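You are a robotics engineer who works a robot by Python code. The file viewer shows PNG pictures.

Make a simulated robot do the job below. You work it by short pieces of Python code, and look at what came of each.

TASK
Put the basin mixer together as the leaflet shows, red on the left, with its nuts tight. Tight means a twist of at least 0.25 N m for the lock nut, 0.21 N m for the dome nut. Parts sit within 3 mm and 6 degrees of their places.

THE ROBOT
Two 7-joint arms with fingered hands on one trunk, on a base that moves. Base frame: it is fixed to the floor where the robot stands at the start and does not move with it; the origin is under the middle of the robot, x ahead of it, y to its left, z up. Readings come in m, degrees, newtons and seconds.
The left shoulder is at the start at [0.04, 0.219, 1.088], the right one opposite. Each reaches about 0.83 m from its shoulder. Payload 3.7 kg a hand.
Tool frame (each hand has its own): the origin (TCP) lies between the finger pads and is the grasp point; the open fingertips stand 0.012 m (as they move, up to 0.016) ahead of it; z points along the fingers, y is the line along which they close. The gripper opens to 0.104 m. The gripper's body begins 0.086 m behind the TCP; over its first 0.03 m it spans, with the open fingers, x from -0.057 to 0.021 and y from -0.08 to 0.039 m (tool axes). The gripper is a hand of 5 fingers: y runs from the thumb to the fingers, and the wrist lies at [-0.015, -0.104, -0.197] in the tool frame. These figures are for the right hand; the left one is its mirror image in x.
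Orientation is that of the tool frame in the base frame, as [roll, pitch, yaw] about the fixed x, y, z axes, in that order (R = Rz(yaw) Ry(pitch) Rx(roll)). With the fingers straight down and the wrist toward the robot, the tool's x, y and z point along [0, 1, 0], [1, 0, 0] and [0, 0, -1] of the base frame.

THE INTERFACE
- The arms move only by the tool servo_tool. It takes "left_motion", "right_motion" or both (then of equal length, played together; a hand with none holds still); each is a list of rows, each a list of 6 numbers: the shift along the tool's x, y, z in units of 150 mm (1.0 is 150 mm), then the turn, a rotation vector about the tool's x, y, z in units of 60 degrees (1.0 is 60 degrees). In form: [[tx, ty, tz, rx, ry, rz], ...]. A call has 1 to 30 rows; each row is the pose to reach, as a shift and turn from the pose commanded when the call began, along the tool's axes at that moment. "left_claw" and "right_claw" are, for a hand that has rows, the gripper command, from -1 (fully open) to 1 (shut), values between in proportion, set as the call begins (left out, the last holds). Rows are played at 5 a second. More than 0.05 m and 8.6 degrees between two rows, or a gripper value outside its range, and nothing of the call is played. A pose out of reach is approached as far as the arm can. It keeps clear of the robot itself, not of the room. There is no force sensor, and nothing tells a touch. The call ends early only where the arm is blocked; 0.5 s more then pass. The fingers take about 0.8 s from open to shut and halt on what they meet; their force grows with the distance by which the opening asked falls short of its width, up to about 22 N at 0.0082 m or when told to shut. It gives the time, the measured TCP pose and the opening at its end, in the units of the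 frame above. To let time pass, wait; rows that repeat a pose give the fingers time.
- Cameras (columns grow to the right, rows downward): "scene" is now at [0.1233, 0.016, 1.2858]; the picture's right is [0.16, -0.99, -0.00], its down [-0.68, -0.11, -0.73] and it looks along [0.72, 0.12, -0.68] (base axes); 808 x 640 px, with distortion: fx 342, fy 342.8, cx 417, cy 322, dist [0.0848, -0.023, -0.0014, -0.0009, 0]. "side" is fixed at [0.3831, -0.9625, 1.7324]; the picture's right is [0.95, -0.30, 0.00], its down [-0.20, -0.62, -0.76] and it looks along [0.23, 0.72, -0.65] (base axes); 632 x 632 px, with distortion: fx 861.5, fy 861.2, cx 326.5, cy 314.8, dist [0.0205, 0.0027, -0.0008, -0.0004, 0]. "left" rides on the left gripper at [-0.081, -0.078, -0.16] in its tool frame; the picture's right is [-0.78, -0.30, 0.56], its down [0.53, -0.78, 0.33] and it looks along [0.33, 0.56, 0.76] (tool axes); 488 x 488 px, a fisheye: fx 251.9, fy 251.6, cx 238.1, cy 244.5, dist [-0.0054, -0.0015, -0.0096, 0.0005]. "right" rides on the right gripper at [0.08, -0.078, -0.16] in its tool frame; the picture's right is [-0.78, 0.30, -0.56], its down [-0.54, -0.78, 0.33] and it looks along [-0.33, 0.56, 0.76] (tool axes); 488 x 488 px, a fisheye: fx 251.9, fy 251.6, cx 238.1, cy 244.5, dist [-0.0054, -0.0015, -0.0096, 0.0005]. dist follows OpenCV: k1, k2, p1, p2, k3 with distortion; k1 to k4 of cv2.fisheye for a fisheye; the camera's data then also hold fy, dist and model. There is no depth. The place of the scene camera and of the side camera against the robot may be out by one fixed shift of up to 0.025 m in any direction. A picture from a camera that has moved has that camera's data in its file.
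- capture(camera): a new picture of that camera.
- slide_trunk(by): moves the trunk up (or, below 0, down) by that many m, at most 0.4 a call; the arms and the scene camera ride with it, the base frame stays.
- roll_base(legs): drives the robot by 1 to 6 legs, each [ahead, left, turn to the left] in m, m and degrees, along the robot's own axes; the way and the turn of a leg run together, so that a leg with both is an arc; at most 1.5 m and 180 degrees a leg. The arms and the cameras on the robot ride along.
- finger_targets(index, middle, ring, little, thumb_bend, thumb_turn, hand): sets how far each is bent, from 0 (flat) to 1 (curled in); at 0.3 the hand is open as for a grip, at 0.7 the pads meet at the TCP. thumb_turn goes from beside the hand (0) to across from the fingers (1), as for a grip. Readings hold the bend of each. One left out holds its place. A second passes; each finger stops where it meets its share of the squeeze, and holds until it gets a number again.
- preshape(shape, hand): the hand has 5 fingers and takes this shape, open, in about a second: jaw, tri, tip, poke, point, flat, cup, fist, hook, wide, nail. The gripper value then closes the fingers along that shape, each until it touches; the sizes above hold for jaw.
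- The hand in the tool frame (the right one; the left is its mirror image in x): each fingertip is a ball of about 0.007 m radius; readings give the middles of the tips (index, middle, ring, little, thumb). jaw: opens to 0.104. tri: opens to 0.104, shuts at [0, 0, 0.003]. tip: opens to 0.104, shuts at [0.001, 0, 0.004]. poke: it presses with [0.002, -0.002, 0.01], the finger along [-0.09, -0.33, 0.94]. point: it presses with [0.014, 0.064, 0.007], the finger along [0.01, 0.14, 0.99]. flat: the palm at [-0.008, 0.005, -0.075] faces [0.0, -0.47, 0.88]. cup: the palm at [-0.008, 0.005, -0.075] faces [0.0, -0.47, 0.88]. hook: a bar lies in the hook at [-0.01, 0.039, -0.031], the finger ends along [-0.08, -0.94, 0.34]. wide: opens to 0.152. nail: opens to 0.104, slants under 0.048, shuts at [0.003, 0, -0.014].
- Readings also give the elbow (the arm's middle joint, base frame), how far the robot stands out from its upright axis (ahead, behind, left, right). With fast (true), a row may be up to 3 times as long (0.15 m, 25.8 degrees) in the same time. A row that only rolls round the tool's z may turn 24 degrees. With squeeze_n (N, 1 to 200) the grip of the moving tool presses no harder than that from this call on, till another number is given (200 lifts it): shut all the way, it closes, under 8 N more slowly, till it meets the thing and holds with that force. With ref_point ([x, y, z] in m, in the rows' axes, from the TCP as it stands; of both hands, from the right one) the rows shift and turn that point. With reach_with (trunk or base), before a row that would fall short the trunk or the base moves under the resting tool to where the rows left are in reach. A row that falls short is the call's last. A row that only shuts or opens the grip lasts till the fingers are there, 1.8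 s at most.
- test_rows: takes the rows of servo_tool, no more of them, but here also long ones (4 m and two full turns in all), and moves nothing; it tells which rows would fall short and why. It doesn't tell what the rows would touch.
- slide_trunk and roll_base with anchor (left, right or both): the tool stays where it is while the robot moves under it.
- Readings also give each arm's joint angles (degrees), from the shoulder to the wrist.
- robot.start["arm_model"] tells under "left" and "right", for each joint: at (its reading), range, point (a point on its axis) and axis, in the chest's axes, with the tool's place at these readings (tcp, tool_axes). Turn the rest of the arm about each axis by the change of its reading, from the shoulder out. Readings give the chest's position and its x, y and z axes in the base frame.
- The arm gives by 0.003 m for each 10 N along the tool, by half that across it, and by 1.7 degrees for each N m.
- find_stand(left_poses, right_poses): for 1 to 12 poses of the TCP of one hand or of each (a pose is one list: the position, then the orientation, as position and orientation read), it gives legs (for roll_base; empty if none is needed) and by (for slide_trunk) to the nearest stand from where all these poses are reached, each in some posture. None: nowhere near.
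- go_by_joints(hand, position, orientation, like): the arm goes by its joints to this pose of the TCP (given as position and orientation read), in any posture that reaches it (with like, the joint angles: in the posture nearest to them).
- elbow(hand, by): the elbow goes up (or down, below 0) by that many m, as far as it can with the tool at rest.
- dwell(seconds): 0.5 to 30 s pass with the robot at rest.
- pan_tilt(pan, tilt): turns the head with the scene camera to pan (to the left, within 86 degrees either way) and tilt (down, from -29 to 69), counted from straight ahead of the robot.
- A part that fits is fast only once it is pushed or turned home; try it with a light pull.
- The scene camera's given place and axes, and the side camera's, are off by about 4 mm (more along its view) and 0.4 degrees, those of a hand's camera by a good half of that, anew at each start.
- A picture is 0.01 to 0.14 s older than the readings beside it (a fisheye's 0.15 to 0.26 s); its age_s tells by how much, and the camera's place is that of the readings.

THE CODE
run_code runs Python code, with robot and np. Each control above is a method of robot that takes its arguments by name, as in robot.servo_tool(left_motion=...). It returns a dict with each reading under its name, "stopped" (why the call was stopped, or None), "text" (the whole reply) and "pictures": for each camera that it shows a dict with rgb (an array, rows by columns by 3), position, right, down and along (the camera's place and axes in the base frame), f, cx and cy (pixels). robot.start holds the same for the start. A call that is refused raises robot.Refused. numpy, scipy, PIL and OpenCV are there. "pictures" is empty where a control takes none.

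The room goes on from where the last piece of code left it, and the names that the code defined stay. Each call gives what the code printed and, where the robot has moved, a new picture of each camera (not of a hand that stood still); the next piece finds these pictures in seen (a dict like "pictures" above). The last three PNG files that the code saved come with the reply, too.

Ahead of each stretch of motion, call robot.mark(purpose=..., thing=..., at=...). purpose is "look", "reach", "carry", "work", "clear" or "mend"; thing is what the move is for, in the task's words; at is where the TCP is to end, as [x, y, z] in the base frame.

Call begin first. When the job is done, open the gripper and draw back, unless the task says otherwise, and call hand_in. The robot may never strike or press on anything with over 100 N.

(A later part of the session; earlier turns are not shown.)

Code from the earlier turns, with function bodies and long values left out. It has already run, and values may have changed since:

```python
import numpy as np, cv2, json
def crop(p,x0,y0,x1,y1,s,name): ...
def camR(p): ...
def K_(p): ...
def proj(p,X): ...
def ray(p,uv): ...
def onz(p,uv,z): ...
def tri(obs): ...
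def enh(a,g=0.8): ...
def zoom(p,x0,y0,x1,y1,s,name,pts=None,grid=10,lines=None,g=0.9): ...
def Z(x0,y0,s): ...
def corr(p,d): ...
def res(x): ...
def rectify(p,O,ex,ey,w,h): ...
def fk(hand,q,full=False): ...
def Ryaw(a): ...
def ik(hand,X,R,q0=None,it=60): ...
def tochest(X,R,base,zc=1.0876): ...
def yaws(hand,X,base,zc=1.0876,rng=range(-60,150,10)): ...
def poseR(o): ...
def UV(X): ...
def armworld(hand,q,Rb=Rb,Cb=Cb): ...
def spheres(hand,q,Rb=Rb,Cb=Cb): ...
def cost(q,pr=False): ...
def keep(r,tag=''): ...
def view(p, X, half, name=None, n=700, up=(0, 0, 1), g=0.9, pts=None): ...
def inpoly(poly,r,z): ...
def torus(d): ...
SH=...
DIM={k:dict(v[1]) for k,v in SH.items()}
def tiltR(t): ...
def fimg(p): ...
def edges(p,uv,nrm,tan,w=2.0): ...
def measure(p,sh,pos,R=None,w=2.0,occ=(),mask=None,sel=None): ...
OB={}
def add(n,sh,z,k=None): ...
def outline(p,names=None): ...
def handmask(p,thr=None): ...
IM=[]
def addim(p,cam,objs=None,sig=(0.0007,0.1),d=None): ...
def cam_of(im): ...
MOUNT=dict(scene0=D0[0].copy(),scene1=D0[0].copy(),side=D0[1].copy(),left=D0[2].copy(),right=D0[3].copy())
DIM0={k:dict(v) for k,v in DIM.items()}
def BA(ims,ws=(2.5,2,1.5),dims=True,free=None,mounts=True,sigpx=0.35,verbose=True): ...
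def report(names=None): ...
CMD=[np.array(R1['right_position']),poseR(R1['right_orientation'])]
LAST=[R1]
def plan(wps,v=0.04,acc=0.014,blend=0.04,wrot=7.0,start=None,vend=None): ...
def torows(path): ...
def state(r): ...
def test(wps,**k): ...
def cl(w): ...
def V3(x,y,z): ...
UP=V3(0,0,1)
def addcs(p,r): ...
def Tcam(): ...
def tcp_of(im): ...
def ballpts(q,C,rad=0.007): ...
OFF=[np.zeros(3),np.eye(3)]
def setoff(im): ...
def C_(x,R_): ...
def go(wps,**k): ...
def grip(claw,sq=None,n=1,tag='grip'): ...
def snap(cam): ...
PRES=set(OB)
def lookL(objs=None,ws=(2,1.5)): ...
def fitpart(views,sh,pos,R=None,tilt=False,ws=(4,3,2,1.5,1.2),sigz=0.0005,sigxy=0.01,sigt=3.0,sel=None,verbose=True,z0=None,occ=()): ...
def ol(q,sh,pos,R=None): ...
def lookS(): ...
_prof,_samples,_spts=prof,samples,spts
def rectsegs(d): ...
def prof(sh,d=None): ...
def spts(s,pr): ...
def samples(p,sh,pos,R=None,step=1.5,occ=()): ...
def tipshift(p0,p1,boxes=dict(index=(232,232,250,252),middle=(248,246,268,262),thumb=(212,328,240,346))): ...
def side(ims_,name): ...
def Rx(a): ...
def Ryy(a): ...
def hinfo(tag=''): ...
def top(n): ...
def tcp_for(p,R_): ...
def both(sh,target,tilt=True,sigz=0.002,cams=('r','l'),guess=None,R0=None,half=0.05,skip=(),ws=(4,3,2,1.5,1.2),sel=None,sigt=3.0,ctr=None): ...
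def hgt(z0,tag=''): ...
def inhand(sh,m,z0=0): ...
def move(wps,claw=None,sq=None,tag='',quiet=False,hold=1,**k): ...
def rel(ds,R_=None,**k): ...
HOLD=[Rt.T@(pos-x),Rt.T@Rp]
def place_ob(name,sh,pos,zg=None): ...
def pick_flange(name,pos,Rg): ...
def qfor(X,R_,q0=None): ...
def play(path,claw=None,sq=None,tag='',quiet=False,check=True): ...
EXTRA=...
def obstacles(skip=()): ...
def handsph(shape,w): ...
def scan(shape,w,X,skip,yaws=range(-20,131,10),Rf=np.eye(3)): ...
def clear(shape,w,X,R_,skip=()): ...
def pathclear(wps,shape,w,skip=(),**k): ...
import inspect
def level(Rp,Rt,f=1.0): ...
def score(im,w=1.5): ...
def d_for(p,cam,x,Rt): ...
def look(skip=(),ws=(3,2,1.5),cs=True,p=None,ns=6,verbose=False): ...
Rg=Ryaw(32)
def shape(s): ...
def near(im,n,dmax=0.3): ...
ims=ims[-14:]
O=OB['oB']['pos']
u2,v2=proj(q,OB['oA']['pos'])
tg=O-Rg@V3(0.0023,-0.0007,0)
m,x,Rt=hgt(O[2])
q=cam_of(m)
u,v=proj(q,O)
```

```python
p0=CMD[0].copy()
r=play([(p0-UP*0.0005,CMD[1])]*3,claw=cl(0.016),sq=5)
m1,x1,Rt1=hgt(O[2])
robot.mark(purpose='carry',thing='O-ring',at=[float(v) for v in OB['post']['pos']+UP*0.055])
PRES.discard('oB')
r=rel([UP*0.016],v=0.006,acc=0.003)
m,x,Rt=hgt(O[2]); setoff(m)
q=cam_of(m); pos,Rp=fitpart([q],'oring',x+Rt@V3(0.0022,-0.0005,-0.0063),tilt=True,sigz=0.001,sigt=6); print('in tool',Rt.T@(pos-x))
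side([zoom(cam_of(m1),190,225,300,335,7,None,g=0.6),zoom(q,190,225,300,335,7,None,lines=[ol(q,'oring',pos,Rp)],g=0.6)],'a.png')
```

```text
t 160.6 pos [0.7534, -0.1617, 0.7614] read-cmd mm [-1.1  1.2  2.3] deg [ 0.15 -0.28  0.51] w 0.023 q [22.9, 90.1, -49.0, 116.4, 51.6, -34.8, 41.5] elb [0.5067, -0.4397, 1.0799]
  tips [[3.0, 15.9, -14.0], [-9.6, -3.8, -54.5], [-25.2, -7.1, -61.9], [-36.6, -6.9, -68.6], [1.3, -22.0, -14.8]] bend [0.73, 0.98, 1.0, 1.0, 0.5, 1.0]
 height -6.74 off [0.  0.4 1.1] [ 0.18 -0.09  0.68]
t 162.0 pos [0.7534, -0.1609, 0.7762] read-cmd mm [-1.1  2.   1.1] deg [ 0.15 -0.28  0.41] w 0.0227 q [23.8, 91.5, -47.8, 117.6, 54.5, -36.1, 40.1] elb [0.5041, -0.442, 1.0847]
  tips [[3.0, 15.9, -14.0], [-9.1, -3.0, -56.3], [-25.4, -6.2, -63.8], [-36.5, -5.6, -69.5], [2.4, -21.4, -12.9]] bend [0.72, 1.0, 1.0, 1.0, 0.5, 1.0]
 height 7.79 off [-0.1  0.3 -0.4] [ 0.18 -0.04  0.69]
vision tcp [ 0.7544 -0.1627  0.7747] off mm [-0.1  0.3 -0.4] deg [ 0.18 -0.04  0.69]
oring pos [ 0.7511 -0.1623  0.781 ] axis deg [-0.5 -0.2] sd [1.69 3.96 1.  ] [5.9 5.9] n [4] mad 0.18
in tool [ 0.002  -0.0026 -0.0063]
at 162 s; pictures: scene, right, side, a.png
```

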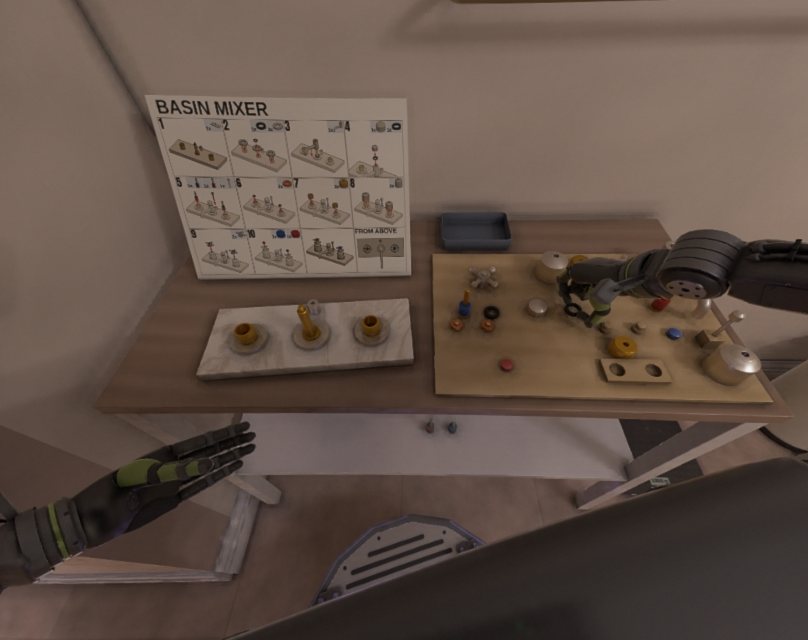

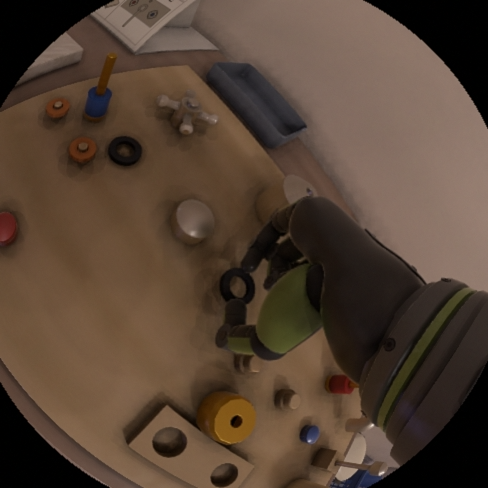

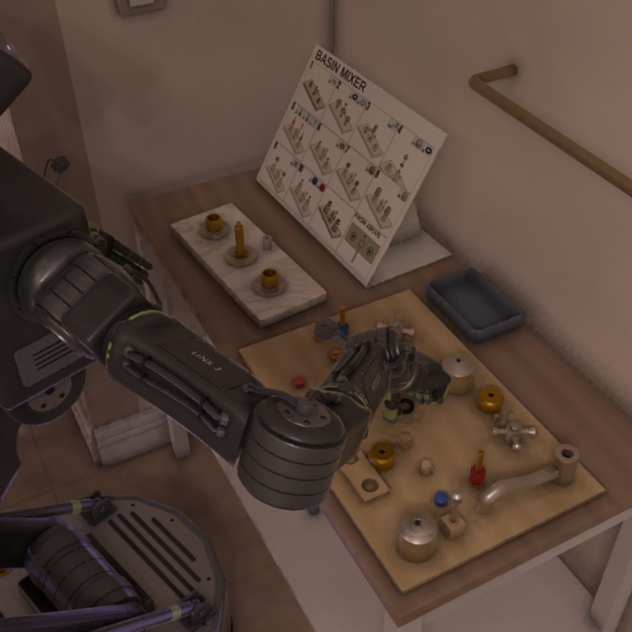

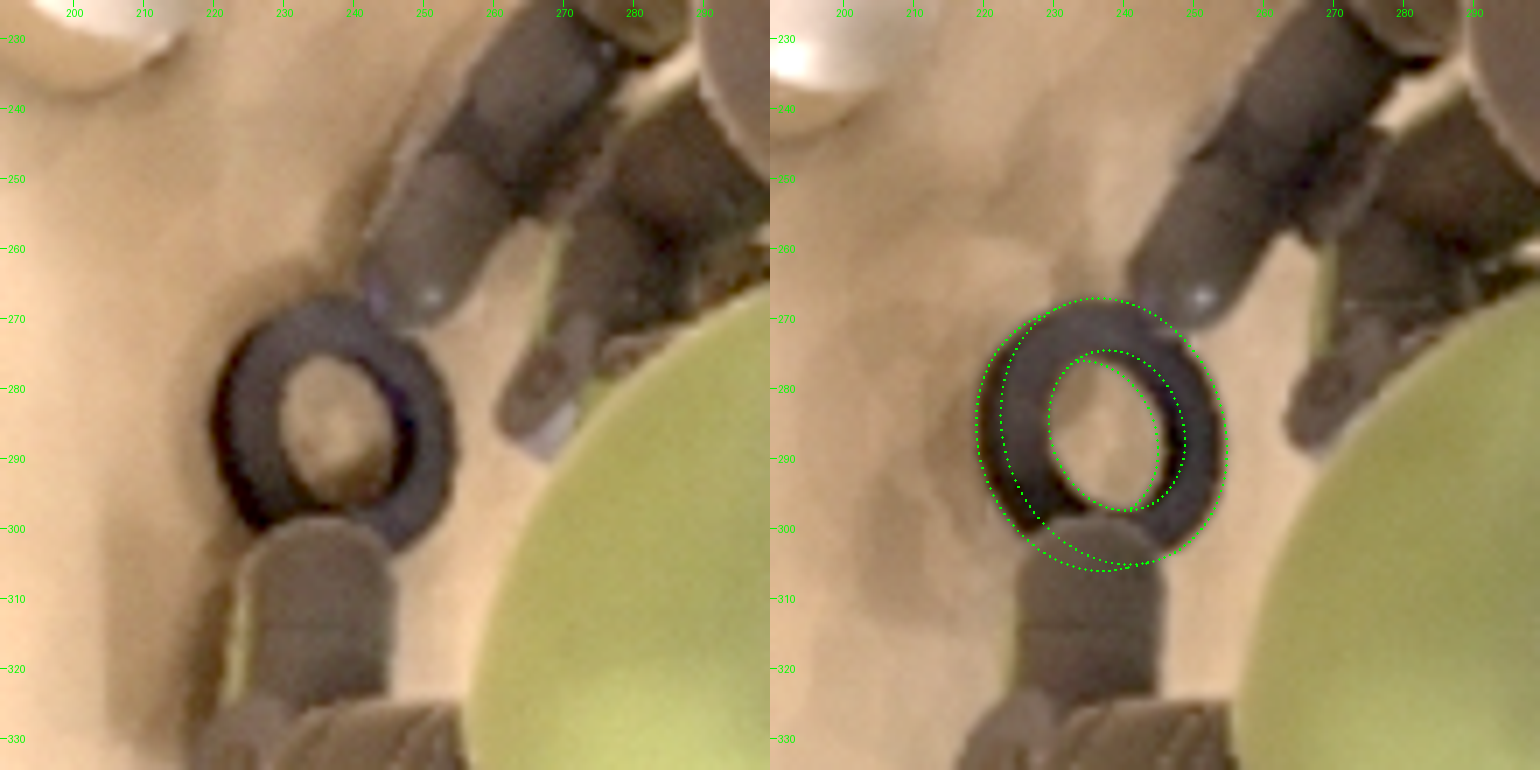

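```python
HOLD[:]=[V3(0.002,-0.0026,-0.0063),Rt.T]
PO=OB['post']['pos']; Rh=Ryaw(57); T=PO+UP*0.0795
x0=CMD[0]+OFF[0]
wp=[(x0+UP*0.05,Rg),(V3(0.725,-0.06,0.868),Ryaw(40)),(V3(0.63,0.21,0.878),Rh),(tcp_for(T+UP*0.008,Rh),Rh)]
c=pathclear(wp,'nail',0.025)
r=go(wp,v=0.03,acc=0.007)
def nomask(q):
    q=dict(q); q['mask']=np.zeros(q['rgb'].shape[:2],bool); return q
m=look(); x,Rt=setoff(m); V=dict(r=nomask(cam_of(m)),l=nomask(cam_of(lookL())))
selring=lambda s,X: np.abs((X@(Rt@HOLD[1]).T)@Rt[:,1])<0.010
pos,Rp=fitpart([V['r'],V['l']],'oring',x+Rt@HOLD[0],R=Rt@HOLD[1],tilt=True,sigz=0.002,sigt=6,sel=selring); print('in tool',Rt.T@(pos-x),'vs target',pos-T)
def show2(V,sh,pos,Rp,half=0.03,c=None,extra=()):
    c=pos if c is None else c; u,v=proj(V['r'],c); k=half/0.05
    P=lambda q,sh,pos,Rp:spts(samples(q,sh,pos,Rp,step=1.0),prof(sh))[0]@Rp.T+pos
    L=[(sh,pos,Rp)]+[(OB[n]['sh'],OB[n]['pos'],np.eye(3)) for n in extra]
    side([zoom(V['r'],u-62*k,v-70*k,u+62*k,v+70*k,5.5/k,None,lines=[proj(V['r'],P(V['r'],*l)) for l in L],grid=0,g=0.6),view(V['l'],c,half,None,770,g=0.6,pts=np.vstack([P(V['l'],*l) for l in L]))],'a.png')
show2(V,'oring',pos,Rp,extra=['post'])
```

```text
path clearance (13.0, 'post') at [0.6073 0.28   0.8602] 65 66
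t 167.7 pos [0.6016, 0.2785, 0.863] read-cmd mm [-5.7 -1.5  2.8] deg [ 0.38 -0.29  0.29] w 0.0224 q [61.7, 12.1, -62.6, 104.1, 37.9, -89.1, 44.3] elb [0.6176, -0.0814, 0.944]
  tips [[3.0, 15.9, -14.0], [-9.1, -3.0, -56.3], [-25.3, -4.5, -64.4], [-36.5, -5.6, -69.5], [2.4, -21.4, -12.9]] bend [0.73, 1.0, 1.0, 1.0, 0.5, 1.0]
vision tcp [0.6033 0.281  0.8618] off mm [-4.1  1.   1.6] deg [ 0.27 -0.25  0.45]
oring pos [0.6001 0.2799 0.8673] axis deg [ 0.7 -6. ] sd [0.16 0.13 0.15] [0.9 0.7] n [109, 63] mad 0.27
in tool [ 0.002  -0.0026 -0.0055] vs target [-0.004   0.0008  0.0092]
at 168 s; pictures: scene, right, side, a.png
```

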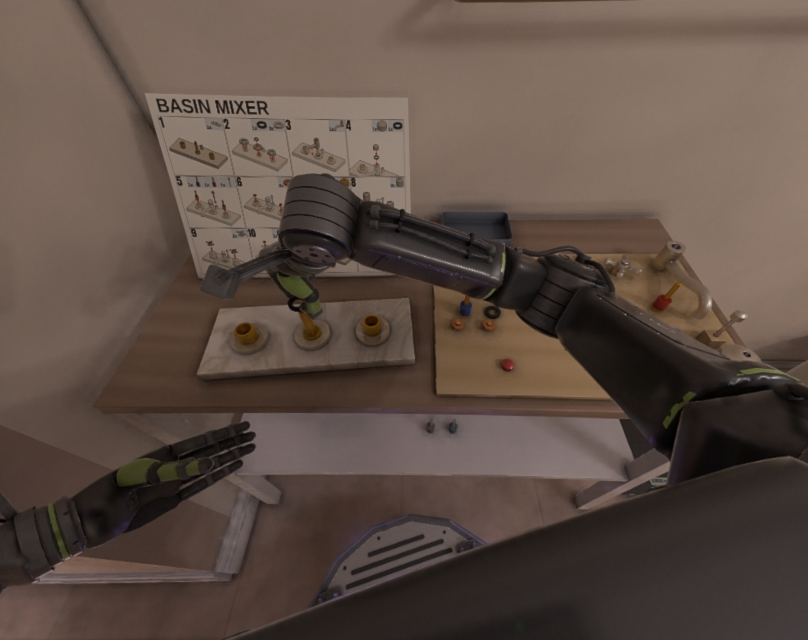

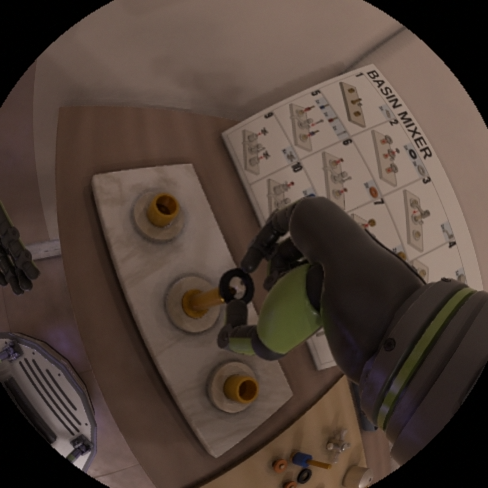

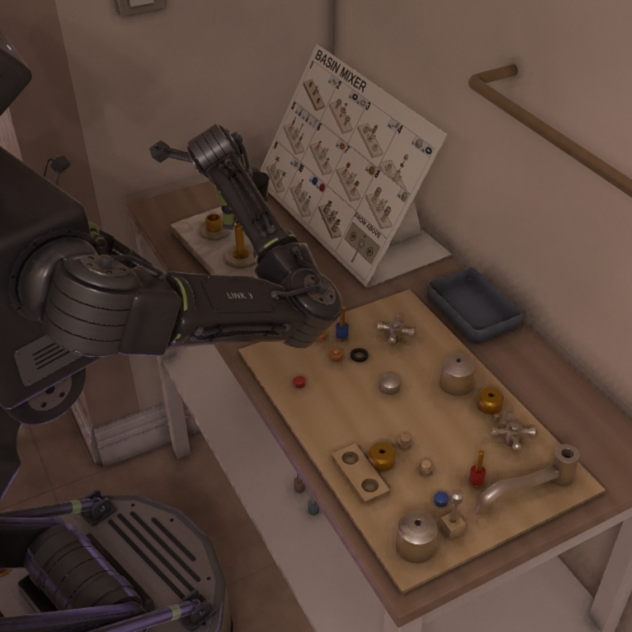

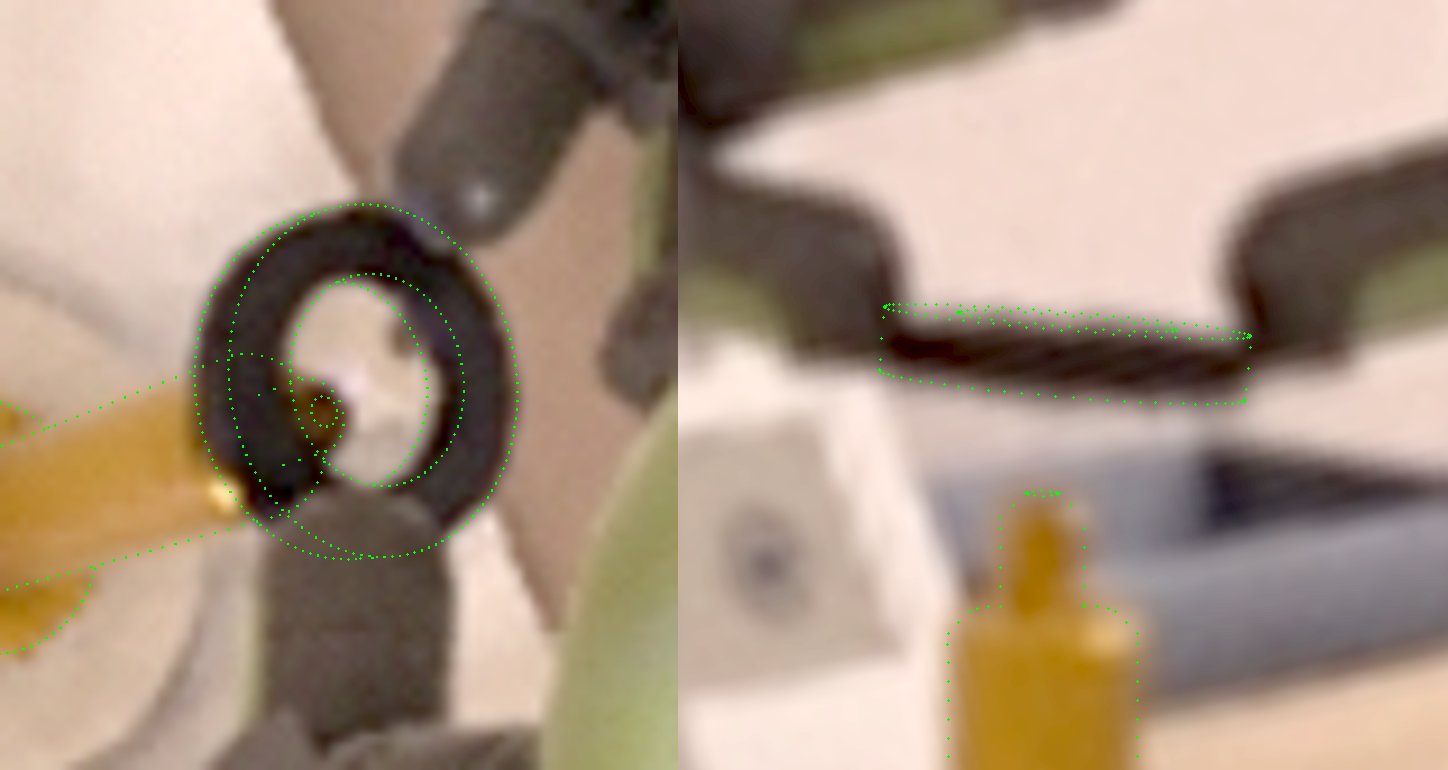

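```python
HOLD[:]=[Rt.T@(pos-x),Rt.T@Rp]
R3=level(Rp,Rt,0.75)
def duo(sh,tname,sel=None,tilt=True,sigz=0.002,sigt=4,half=0.03,mask=False,ws=(3,2,1.5,1.2),tsel=None,guess=None,R0=None):
    m=look(); x,Rt=setoff(m); V=dict(r=cam_of(m),l=cam_of(lookL()))
    VV=V if mask else {k:nomask(v) for k,v in V.items()}
    g=x+Rt@HOLD[0] if guess is None else guess; Rg_=Rt@HOLD[1] if R0 is None else R0; t=OB[tname]
    pos,Rp=fitpart([VV['r'],VV['l']],sh,g,R=Rg_,tilt=tilt,sigz=sigz,sigt=sigt,sel=(lambda s,X:sel(s,X,(X@Rg_.T)@Rt)) if sel else None,ws=ws,occ=[(t['sh'],t['pos'])])
    tp,_=fitpart([V['r'],V['l']],t['sh'],t['pos'],sigz=0.0003,sigxy=0.001,ws=(2,1.5,1.2),occ=[(sh,pos)]+[(OB[n]['sh'],OB[n]['pos']) for n in PRES if n!=tname and np.linalg.norm(OB[n]['pos'][:2]-t['pos'][:2])<0.01],sel=tsel)
    print('in tool',((Rt.T@(pos-x))*1e3).round(1),'part-model',((pos-t['pos'])*1e3).round(2),'part-fit',((pos-tp)*1e3).round(2))
    show2(V,sh,pos,Rp,half=half,extra=[tname]); return pos,Rp,x,Rt,V,tp
r=go([(tcp_for(T+UP*0.002,R3),R3),(tcp_for(PO+UP*0.0715,R3),R3)],v=0.005,acc=0.003,vend=0.002,blend=0.004,quiet=True)
sring=lambda s,X,Xt: np.abs(Xt[:,1])<0.010
pos,Rp,x,Rt,V,tp=duo('oring','post',sel=sring,tsel=lambda s,X:X[:,2]>0.03)
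```

```text
vision tcp [0.6073 0.2783 0.8461] off mm [-4.1 -0.5  3.1] deg [ 0.11 -0.07  0.36]
oring pos [0.6039 0.2779 0.8514] axis deg [-1.1 -2.2] sd [0.2  0.12 0.21] [1.1 0.8] n [103, 46] mad 0.28
post pos [0.6042 0.2792 0.7786] axis deg [0. 0.] sd [0.41 0.21 0.3 ] [0. 0.] n [12, 28] mad 0.18
in tool [ 2.4 -2.6 -5.3] part-model [-0.3  -1.23 72.76] part-fit [-0.35 -1.28 72.76]
at 170 s; pictures: scene, right, side, a.png
```

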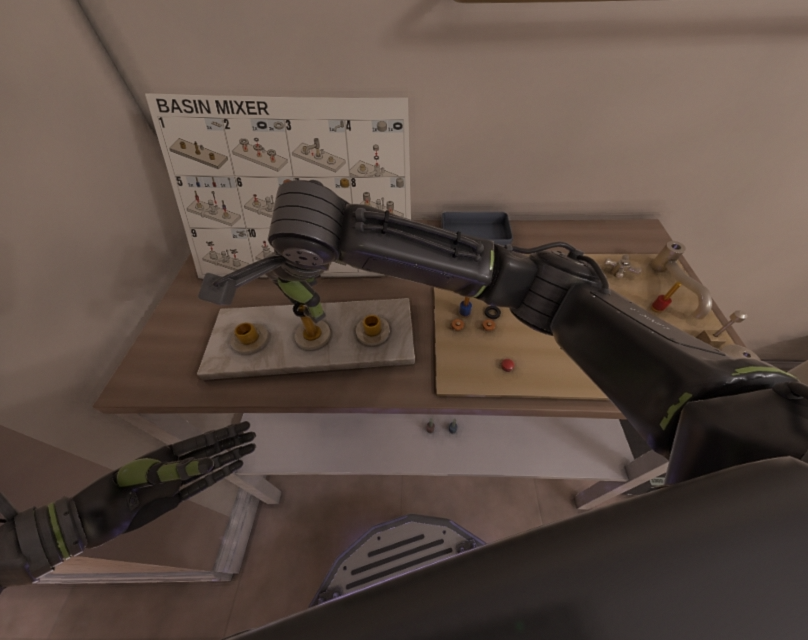

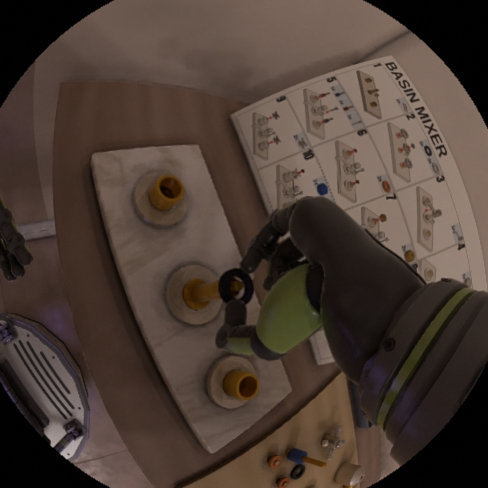

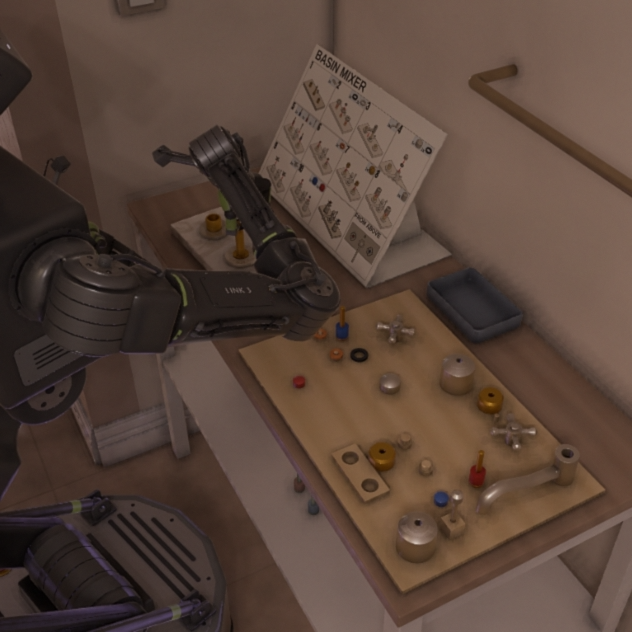

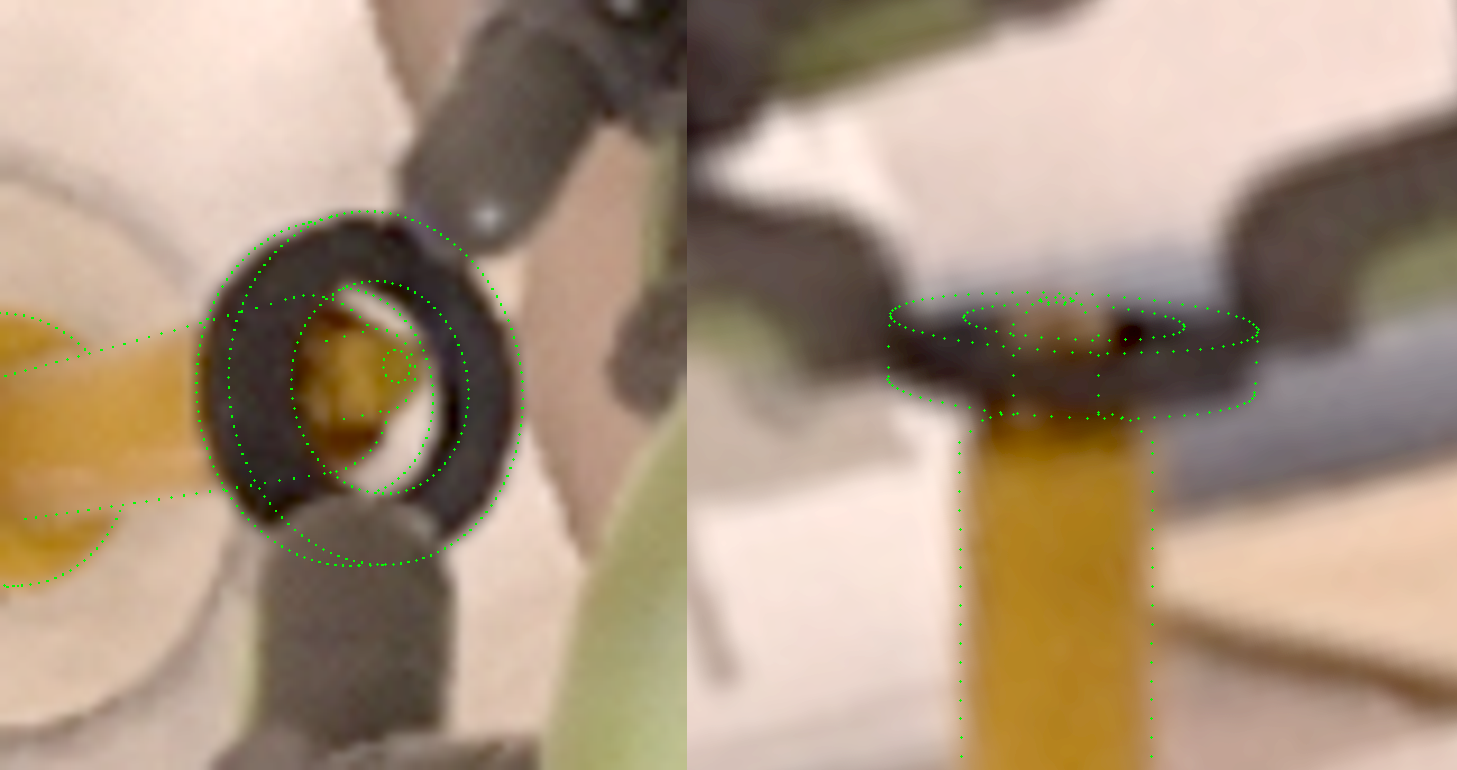

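```python
HOLD[:]=[Rt.T@(pos-x),Rt.T@Rp]
c=V3(0.0003,0.0012,0)
r=rel([c-UP*0.0015,c-UP*0.020],v=0.004,acc=0.002,blend=0.002)
pos,Rp,x,Rt,V,tp=duo('oring','post',sel=sring,tsel=lambda s,X:X[:,2]>0.02)
```

```text
t 171.5 pos [0.6072, 0.2787, 0.8256] read-cmd mm [-4.5 -1.3  2.7] deg [0.11 0.08 0.28] w 0.0227 q [61.0, 11.0, -66.5, 99.1, 37.0, -87.6, 42.9] elb [0.6113, -0.0776, 0.942]
  tips [[2.9, 15.3, -14.2], [-9.1, -3.0, -56.3], [-25.3, -4.5, -64.4], [-36.5, -5.6, -69.5], [1.2, -23.3, -14.9]] bend [0.73, 1.0, 1.0, 1.0, 0.5, 1.0]
vision tcp [0.6075 0.2795 0.825 ] off mm [-4.2 -0.5  2.1] deg [0.07 0.01 0.35]
oring pos [0.6035 0.2789 0.831 ] axis deg [-1.  -1.7] sd [0.3  0.19 0.29] [1.5 1.5] n [76, 32] mad 0.29
post pos [0.6045 0.2791 0.7787] axis deg [0. 0.] sd [0.27 0.15 0.26] [0. 0.] n [32, 26] mad 0.23
in tool [ 2.7 -3.1 -6. ] part-model [-0.64 -0.27 52.43] part-fit [-1.02 -0.21 52.3 ]
at 172 s; pictures: scene, right, side, a.png
```

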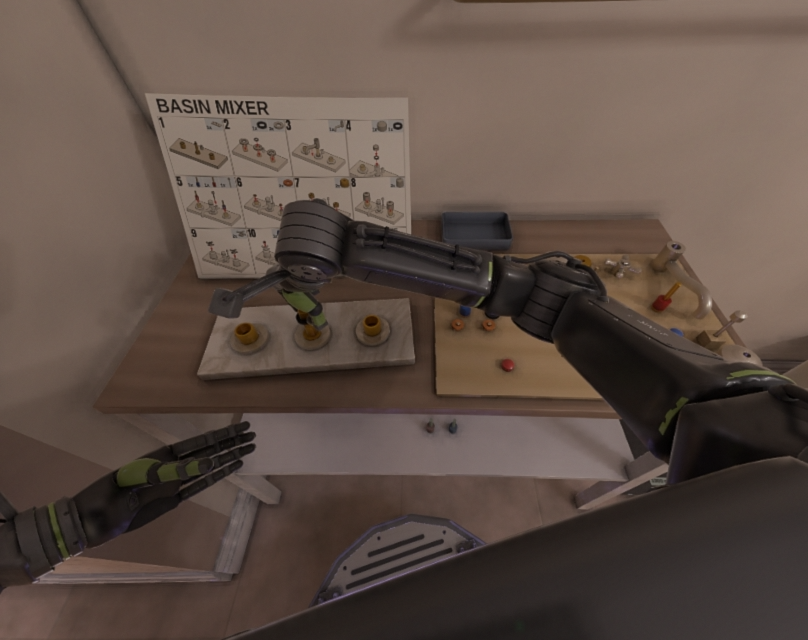

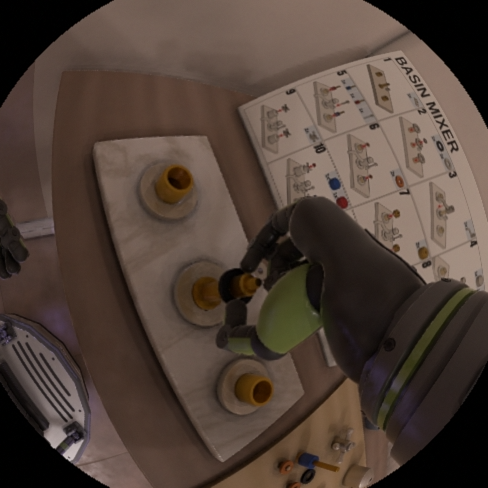

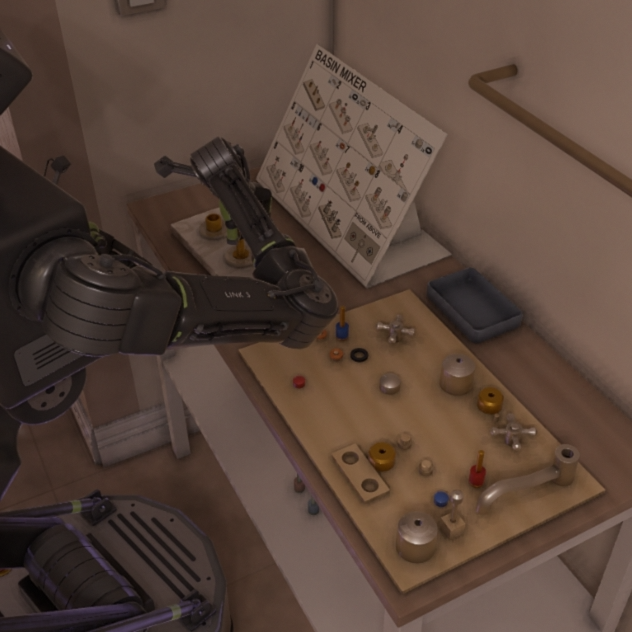

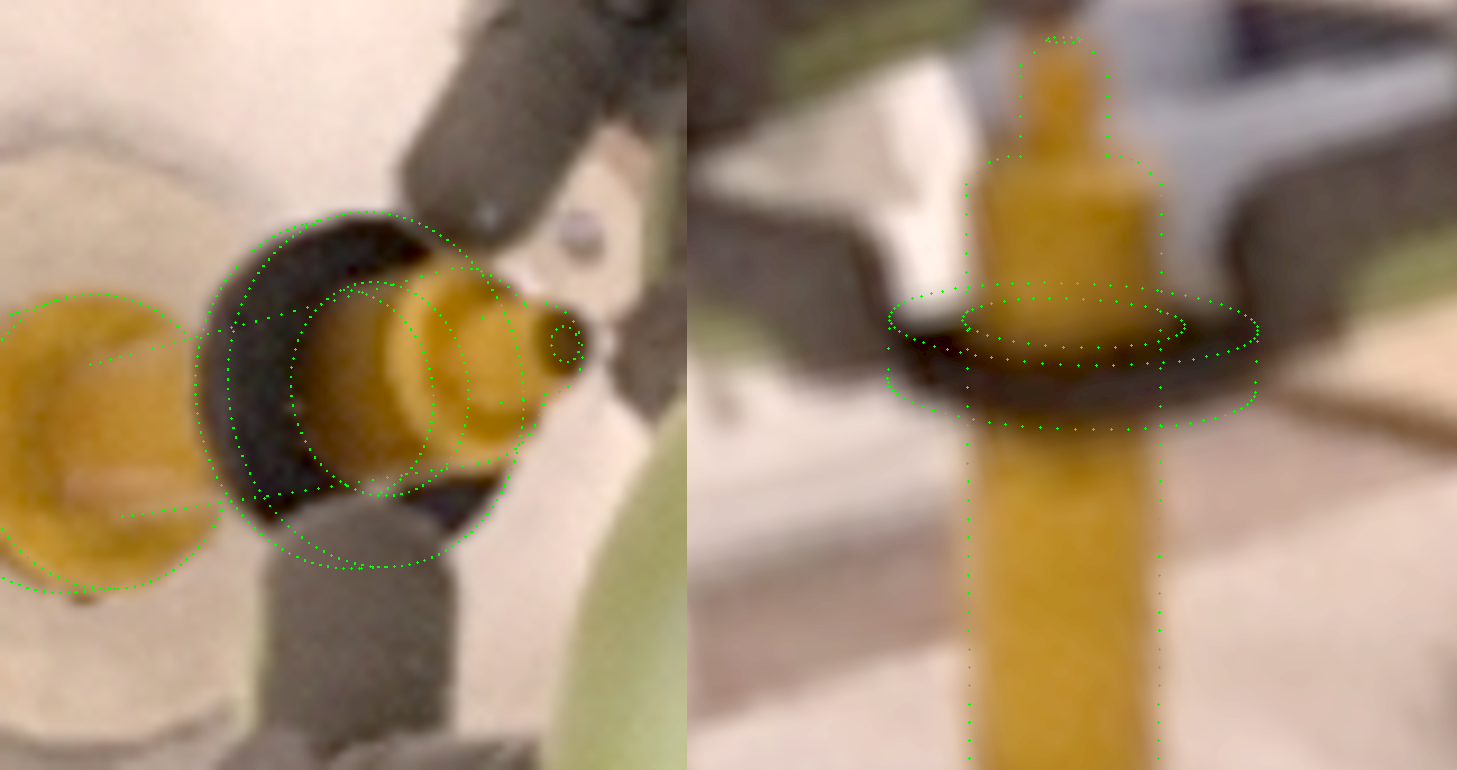

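```python
robot.mark(purpose='clear',thing='O-ring',at=[float(v) for v in x+UP*0.05])
p0=CMD[0].copy()
r=play([(p0+UP*d,CMD[1]) for d in (0,0.001,0.003,0.004)],claw=cl(0.036))
g=PO+UP*0.0102
pos,Rp,x,Rt,V,tp=duo('oring','post',guess=g,R0=np.eye(3),tsel=lambda s,X:X[:,2]>0.02,half=0.05)
```

```text
t 173.4 pos [0.6071, 0.2794, 0.8291] read-cmd mm [-4.6 -0.6  2.2] deg [0.11 0.08 0.28] w 0.036 q [61.3, 11.0, -66.2, 99.4, 37.3, -88.2, 43.0] elb [0.6133, -0.0769, 0.9416]
  tips [[1.5, 25.3, -13.7], [-9.0, -3.7, -47.2], [-24.9, -7.4, -54.2], [-36.1, -7.8, -61.6], [1.4, -26.3, -15.4]] bend [0.67, 0.93, 0.95, 0.96, 0.47, 1.0]
vision tcp [0.6068 0.2789 0.8278] off mm [-4.9 -1.1  0.8] deg [ 0.06 -0.04  0.38]
oring pos [0.6043 0.2789 0.7891] axis deg [ 3.7 -1.1] sd [0.22 0.12 0.25] [1.1 1.2] n [96, 61] mad 0.24
post pos [0.6043 0.2792 0.7787] axis deg [0. 0.] sd [0.26 0.12 0.26] [0. 0.] n [40, 40] mad 0.21
in tool [ 4.1  1.  38.5] part-model [ 0.15 -0.23 10.53] part-fit [ 0.04 -0.24 10.43]
at 173 s; pictures: scene, right, side, a.png
```

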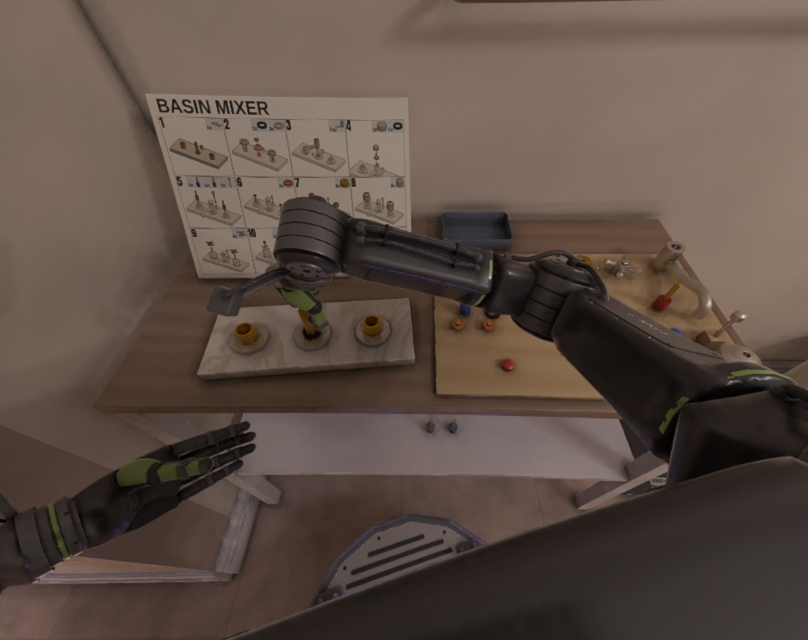

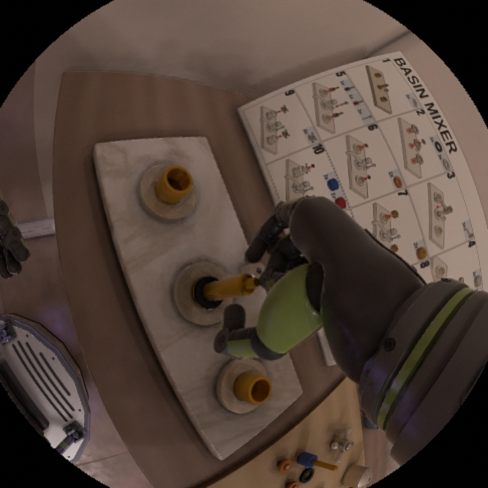

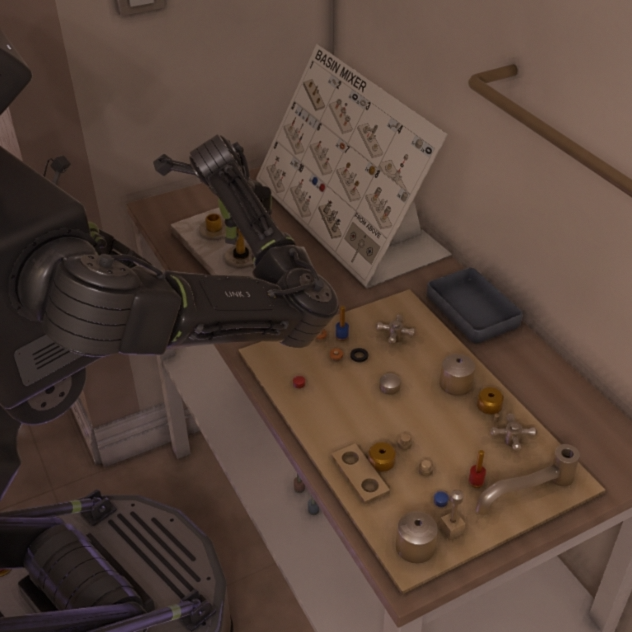

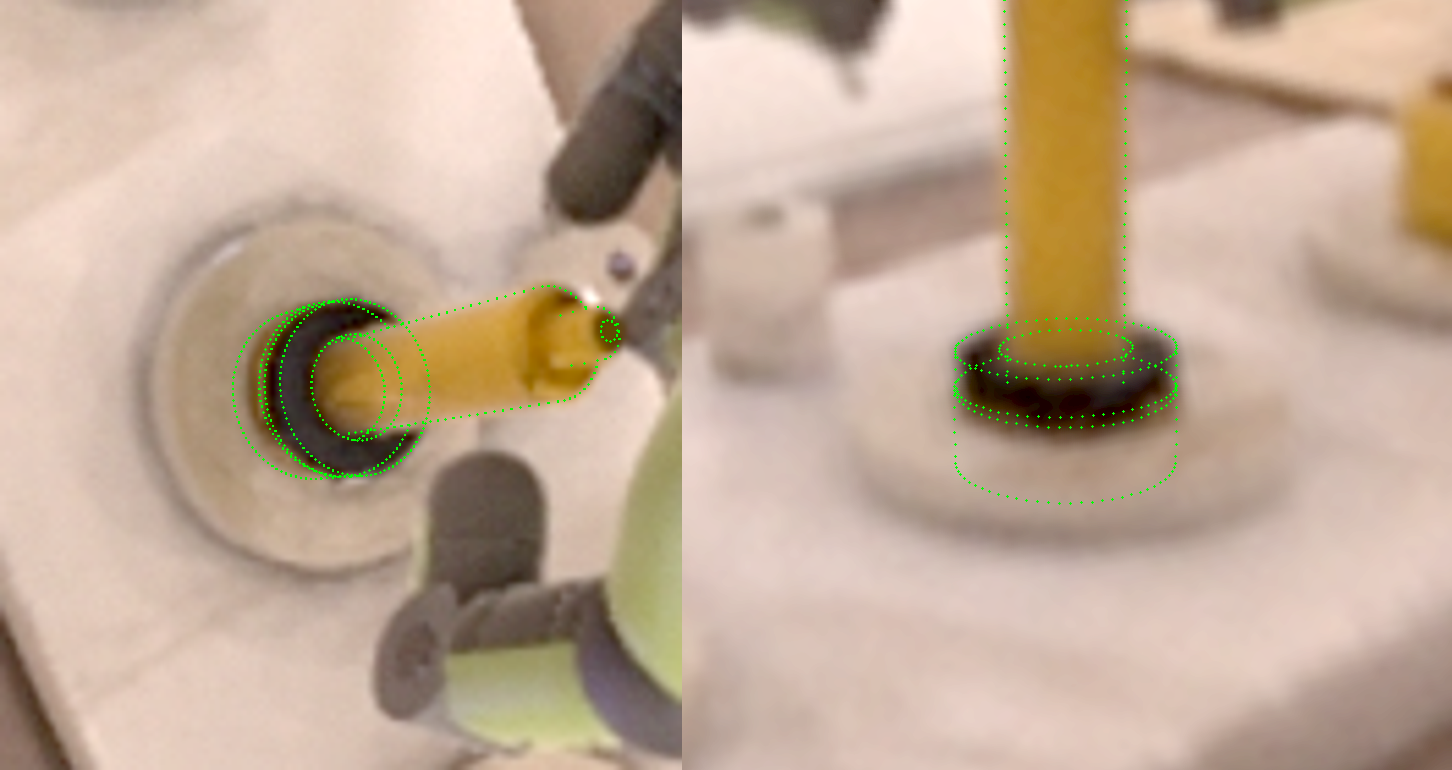

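```python
place_ob('o1','oring',PO+UP*0.0102)
SP=OB['sp']['pos']; c=V3(0.855,-0.355,0.795)
ps=snap('side'); qs=corr(ps,MOUNT['side']); qc=cam_of(lookS())
cand=[(np.linalg.norm(cam_of(im)['position']-c),i) for i,im in enumerate(IM) if im['cam']=='right' and not im['p']['mask'][tuple(np.clip(proj(cam_of(im),SP+UP*0.03)[::-1].round().astype(int),0,487))] and np.hypot(*(proj(cam_of(im),SP+UP*0.03)-[238,244]))<255]
cand.sort(); print(cand[:10])
side([view(qs,c,0.1,None,800,g=0.7),view(qc,c,0.1,None,800,g=0.7)],'a.png')
side([view(cam_of(IM[i]),c,0.11,None,600,g=0.7) for d,i in (cand[0],cand[len(cand)//6],cand[len(cand)//3])],'b.png')
print(EXTRA['tube'])
```

```text
[(np.float64(0.2239452161192478), 100), (np.float64(0.2273242436230277), 101), (np.float64(0.23141650619653112), 98), (np.float64(0.5975612527261951), 7), (np.float64(0.612427146611783), 3)]
[(array([ 0.9029, -0.3426]), 0.008, np.float64(0.8241045879583303)), (array([ 0.8896, -0.3455]), 0.008, np.float64(0.8241045879583303)), (array([ 0.8762, -0.3484]), 0.008, np.float64(0.8241045879583303)), (array([ 0.8629, -0.3513]), 0.008, np.float64(0.8241045879583303)), (array([ 0.8495, -0.3541]), 0.008, np.float64(0.8241045879583303)), (array([ 0.8362, -0.357 ]), 0.008, np.float64(0.8241045879583303)), (array([ 0.8228, -0.3599]), 0.008, np.float64(0.8241045879583303)), (array([ 0.8094, -0.3628]), 0.008, np.float64(0.8241045879583303)), (array([ 0.7961, -0.3657]), 0.008, np.float64(0.8241045879583303)), (array([ 0.7827, -0.3686]), 0.008, np.float64(0.8241045879583303))]
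at 173 s; pictures: a.png, b.png
```

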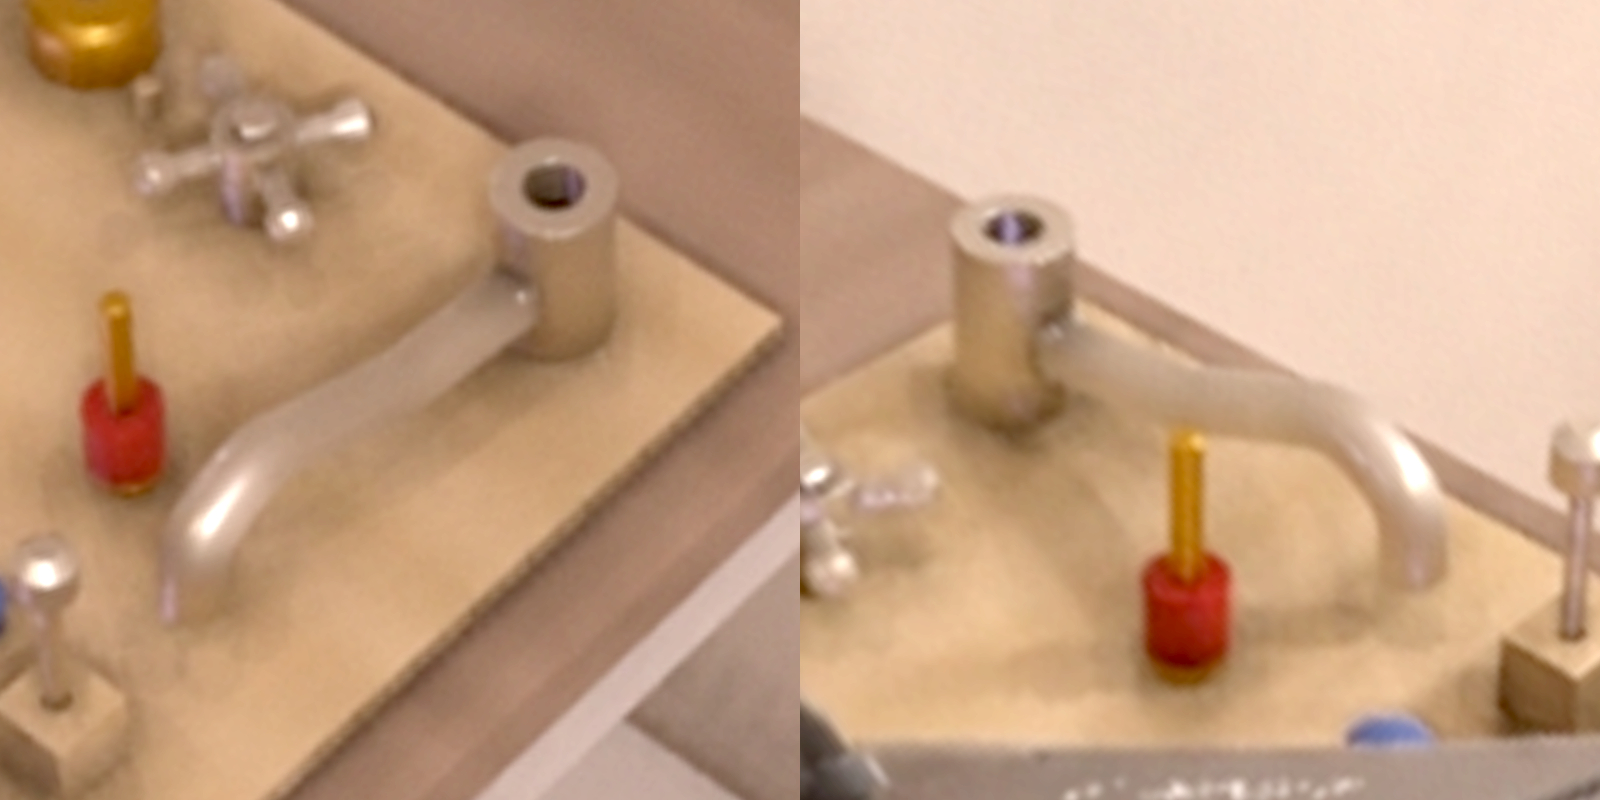

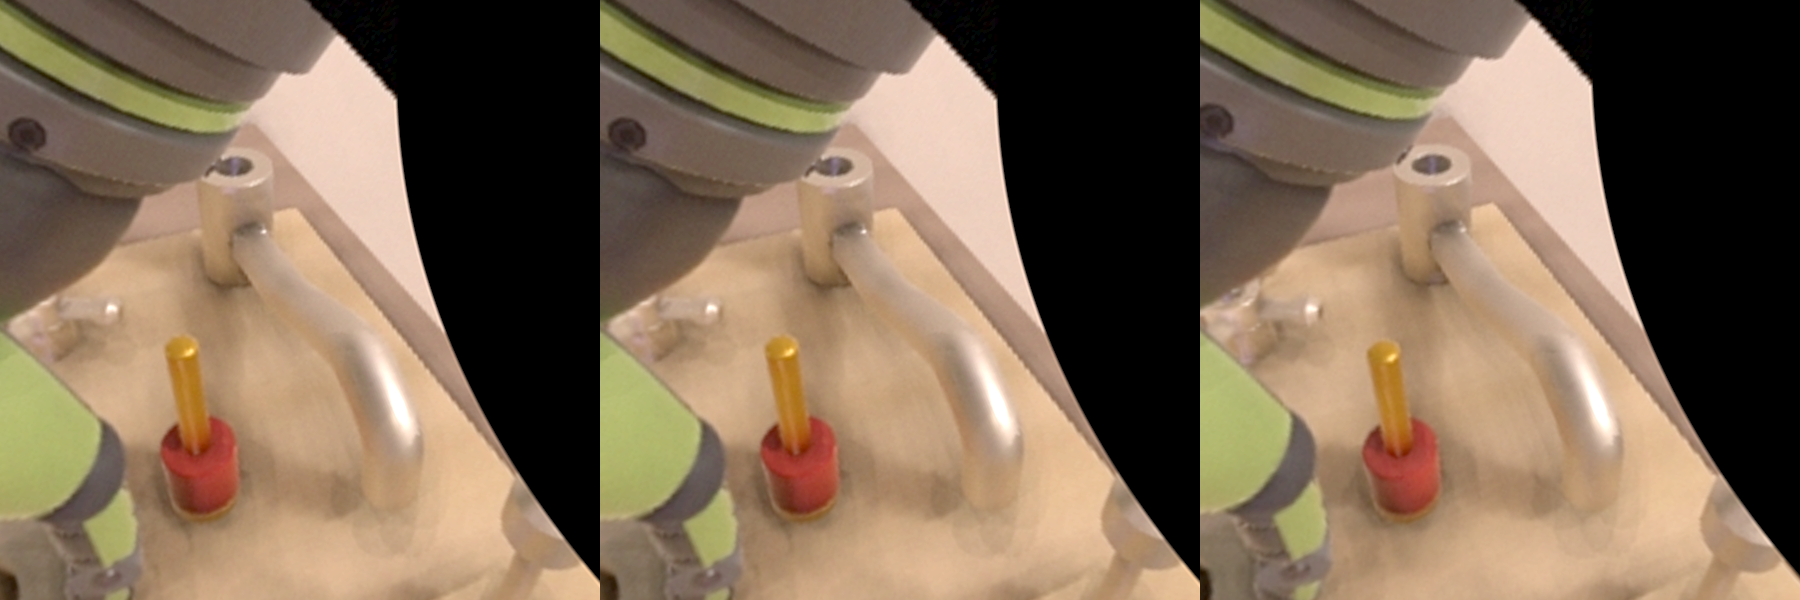

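```python
views=[qs,qc]+[cam_of(IM[i]) for d,i in cand[:3]]
pos,Rp=fitpart([nomask(v) for v in views],'hub',SP,tilt=True,sigz=0.001,ws=(2,1.5,1.2))
r=LAST[0]; RL=poseR(r['left_orientation']); print('left tips',np.array(r['left_position'])+np.array(r['left_fingertips'])@RL.T)
print('tube tip at deck',PO[:2]+0.137*np.array([np.cos(np.radians(196.6)),np.sin(np.radians(196.6))]))
scan('tri',0.05,SP+UP*0.045,('sp','tube'),yaws=range(20,71,10))
scan('tri',0.05,SP+UP*0.14,('sp','tube'),yaws=range(20,71,10))
print(robot.start['arm_model']['right'])
```

```text
hub pos [ 0.9187 -0.3399  0.7671] axis deg [-3.1 -0.5] sd [0.29 0.16 0.14] [0.2 0.3] n [110, 66, 136, 151, 144] mad 0.26
left tips [[0.4384 0.3166 0.772 ]
 [0.4289 0.3089 0.7595]
 [0.4168 0.3049 0.7484]
 [0.3954 0.3151 0.7405]
 [0.3669 0.286  0.8587]]
tube tip at deck [0.4729 0.24  ]
20 (52.6, 'h2') ok [ 32.  78. -33.  65.  90. -50. -15.]
30 (46.9, 'h2') ok [ 37.  76. -34.  58.  97. -55. -32.]
40 (41.3, 'h2') ok [ 43.  72. -35.  50. 101. -62. -48.]
50 (35.9, 'h2') ok [ 50.  68. -36.  40. 101. -71. -63.]
60 (30.9, 'h2') ok [ 62.  62. -38.  24.  97. -81. -80.]
70 (26.5, 'h2') OUT [ 73.  56. -42.   8.  92. -87. -96.]
20 (99, '') ok [ 42.  79. -25.  67.  83. -66. -12.]
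30 (99, '') ok [ 47.  77. -27.  61.  88. -70. -27.]
40 (99, '') ok [ 54.  73. -29.  53.  90. -76. -42.]
50 (99, '') ok [ 62.  69. -31.  43.  90. -83. -56.]
60 (99, '') ok [ 73.  64. -35.  29.  87. -90. -72.]
70 (99, '') OUT [ 88.  56. -42.   8.  81. -95. -91.]
{'at': [71.05, 41.36, -27.71, 103.52, 53.63, -112.3, 32.32], 'range': [[-66.0, 170.0], [-23.0, 147.0], [-147.0, 147.0], [2.0, 144.0], [-164.0, 164.0], [-115.0, 115.0], [-172.0, 172.0]], 'point': [[0.0377, -0.1504, 0.0007], [0.0377, -0.2189, 0.0007], [0.1053, -0.2818, -0.0223], [0.2746, -0.4215, -0.0613], [0.328, -0.3865, 0.0101], [0.4066, -0.2881, 0.1643], [0.4398, -0.2881, 0.1205]], 'axis': [[0.0, -1.0, 0.0002], [-0.3227, -0.0002, -0.9465], [0.7104, -0.6608, -0.2421], [-0.4036, -0.6643, 0.6291], [0.3945, 0.4941, 0.7748], [0.4253, -0.8456, 0.3226], [0.6039, -0.0004, -0.7971]], 'slides': [False, False, False, False, False, False, False], 'tcp': [0.5115, -0.2731, -0.0327], 'tool_axes': [[0.0009, 1.0, 0.0003], [1.0, -0.0009, 0.0026], [0.0026, 0.0003, -1.0]]}
at 173 s; pictures: none, as the robot has not moved
```

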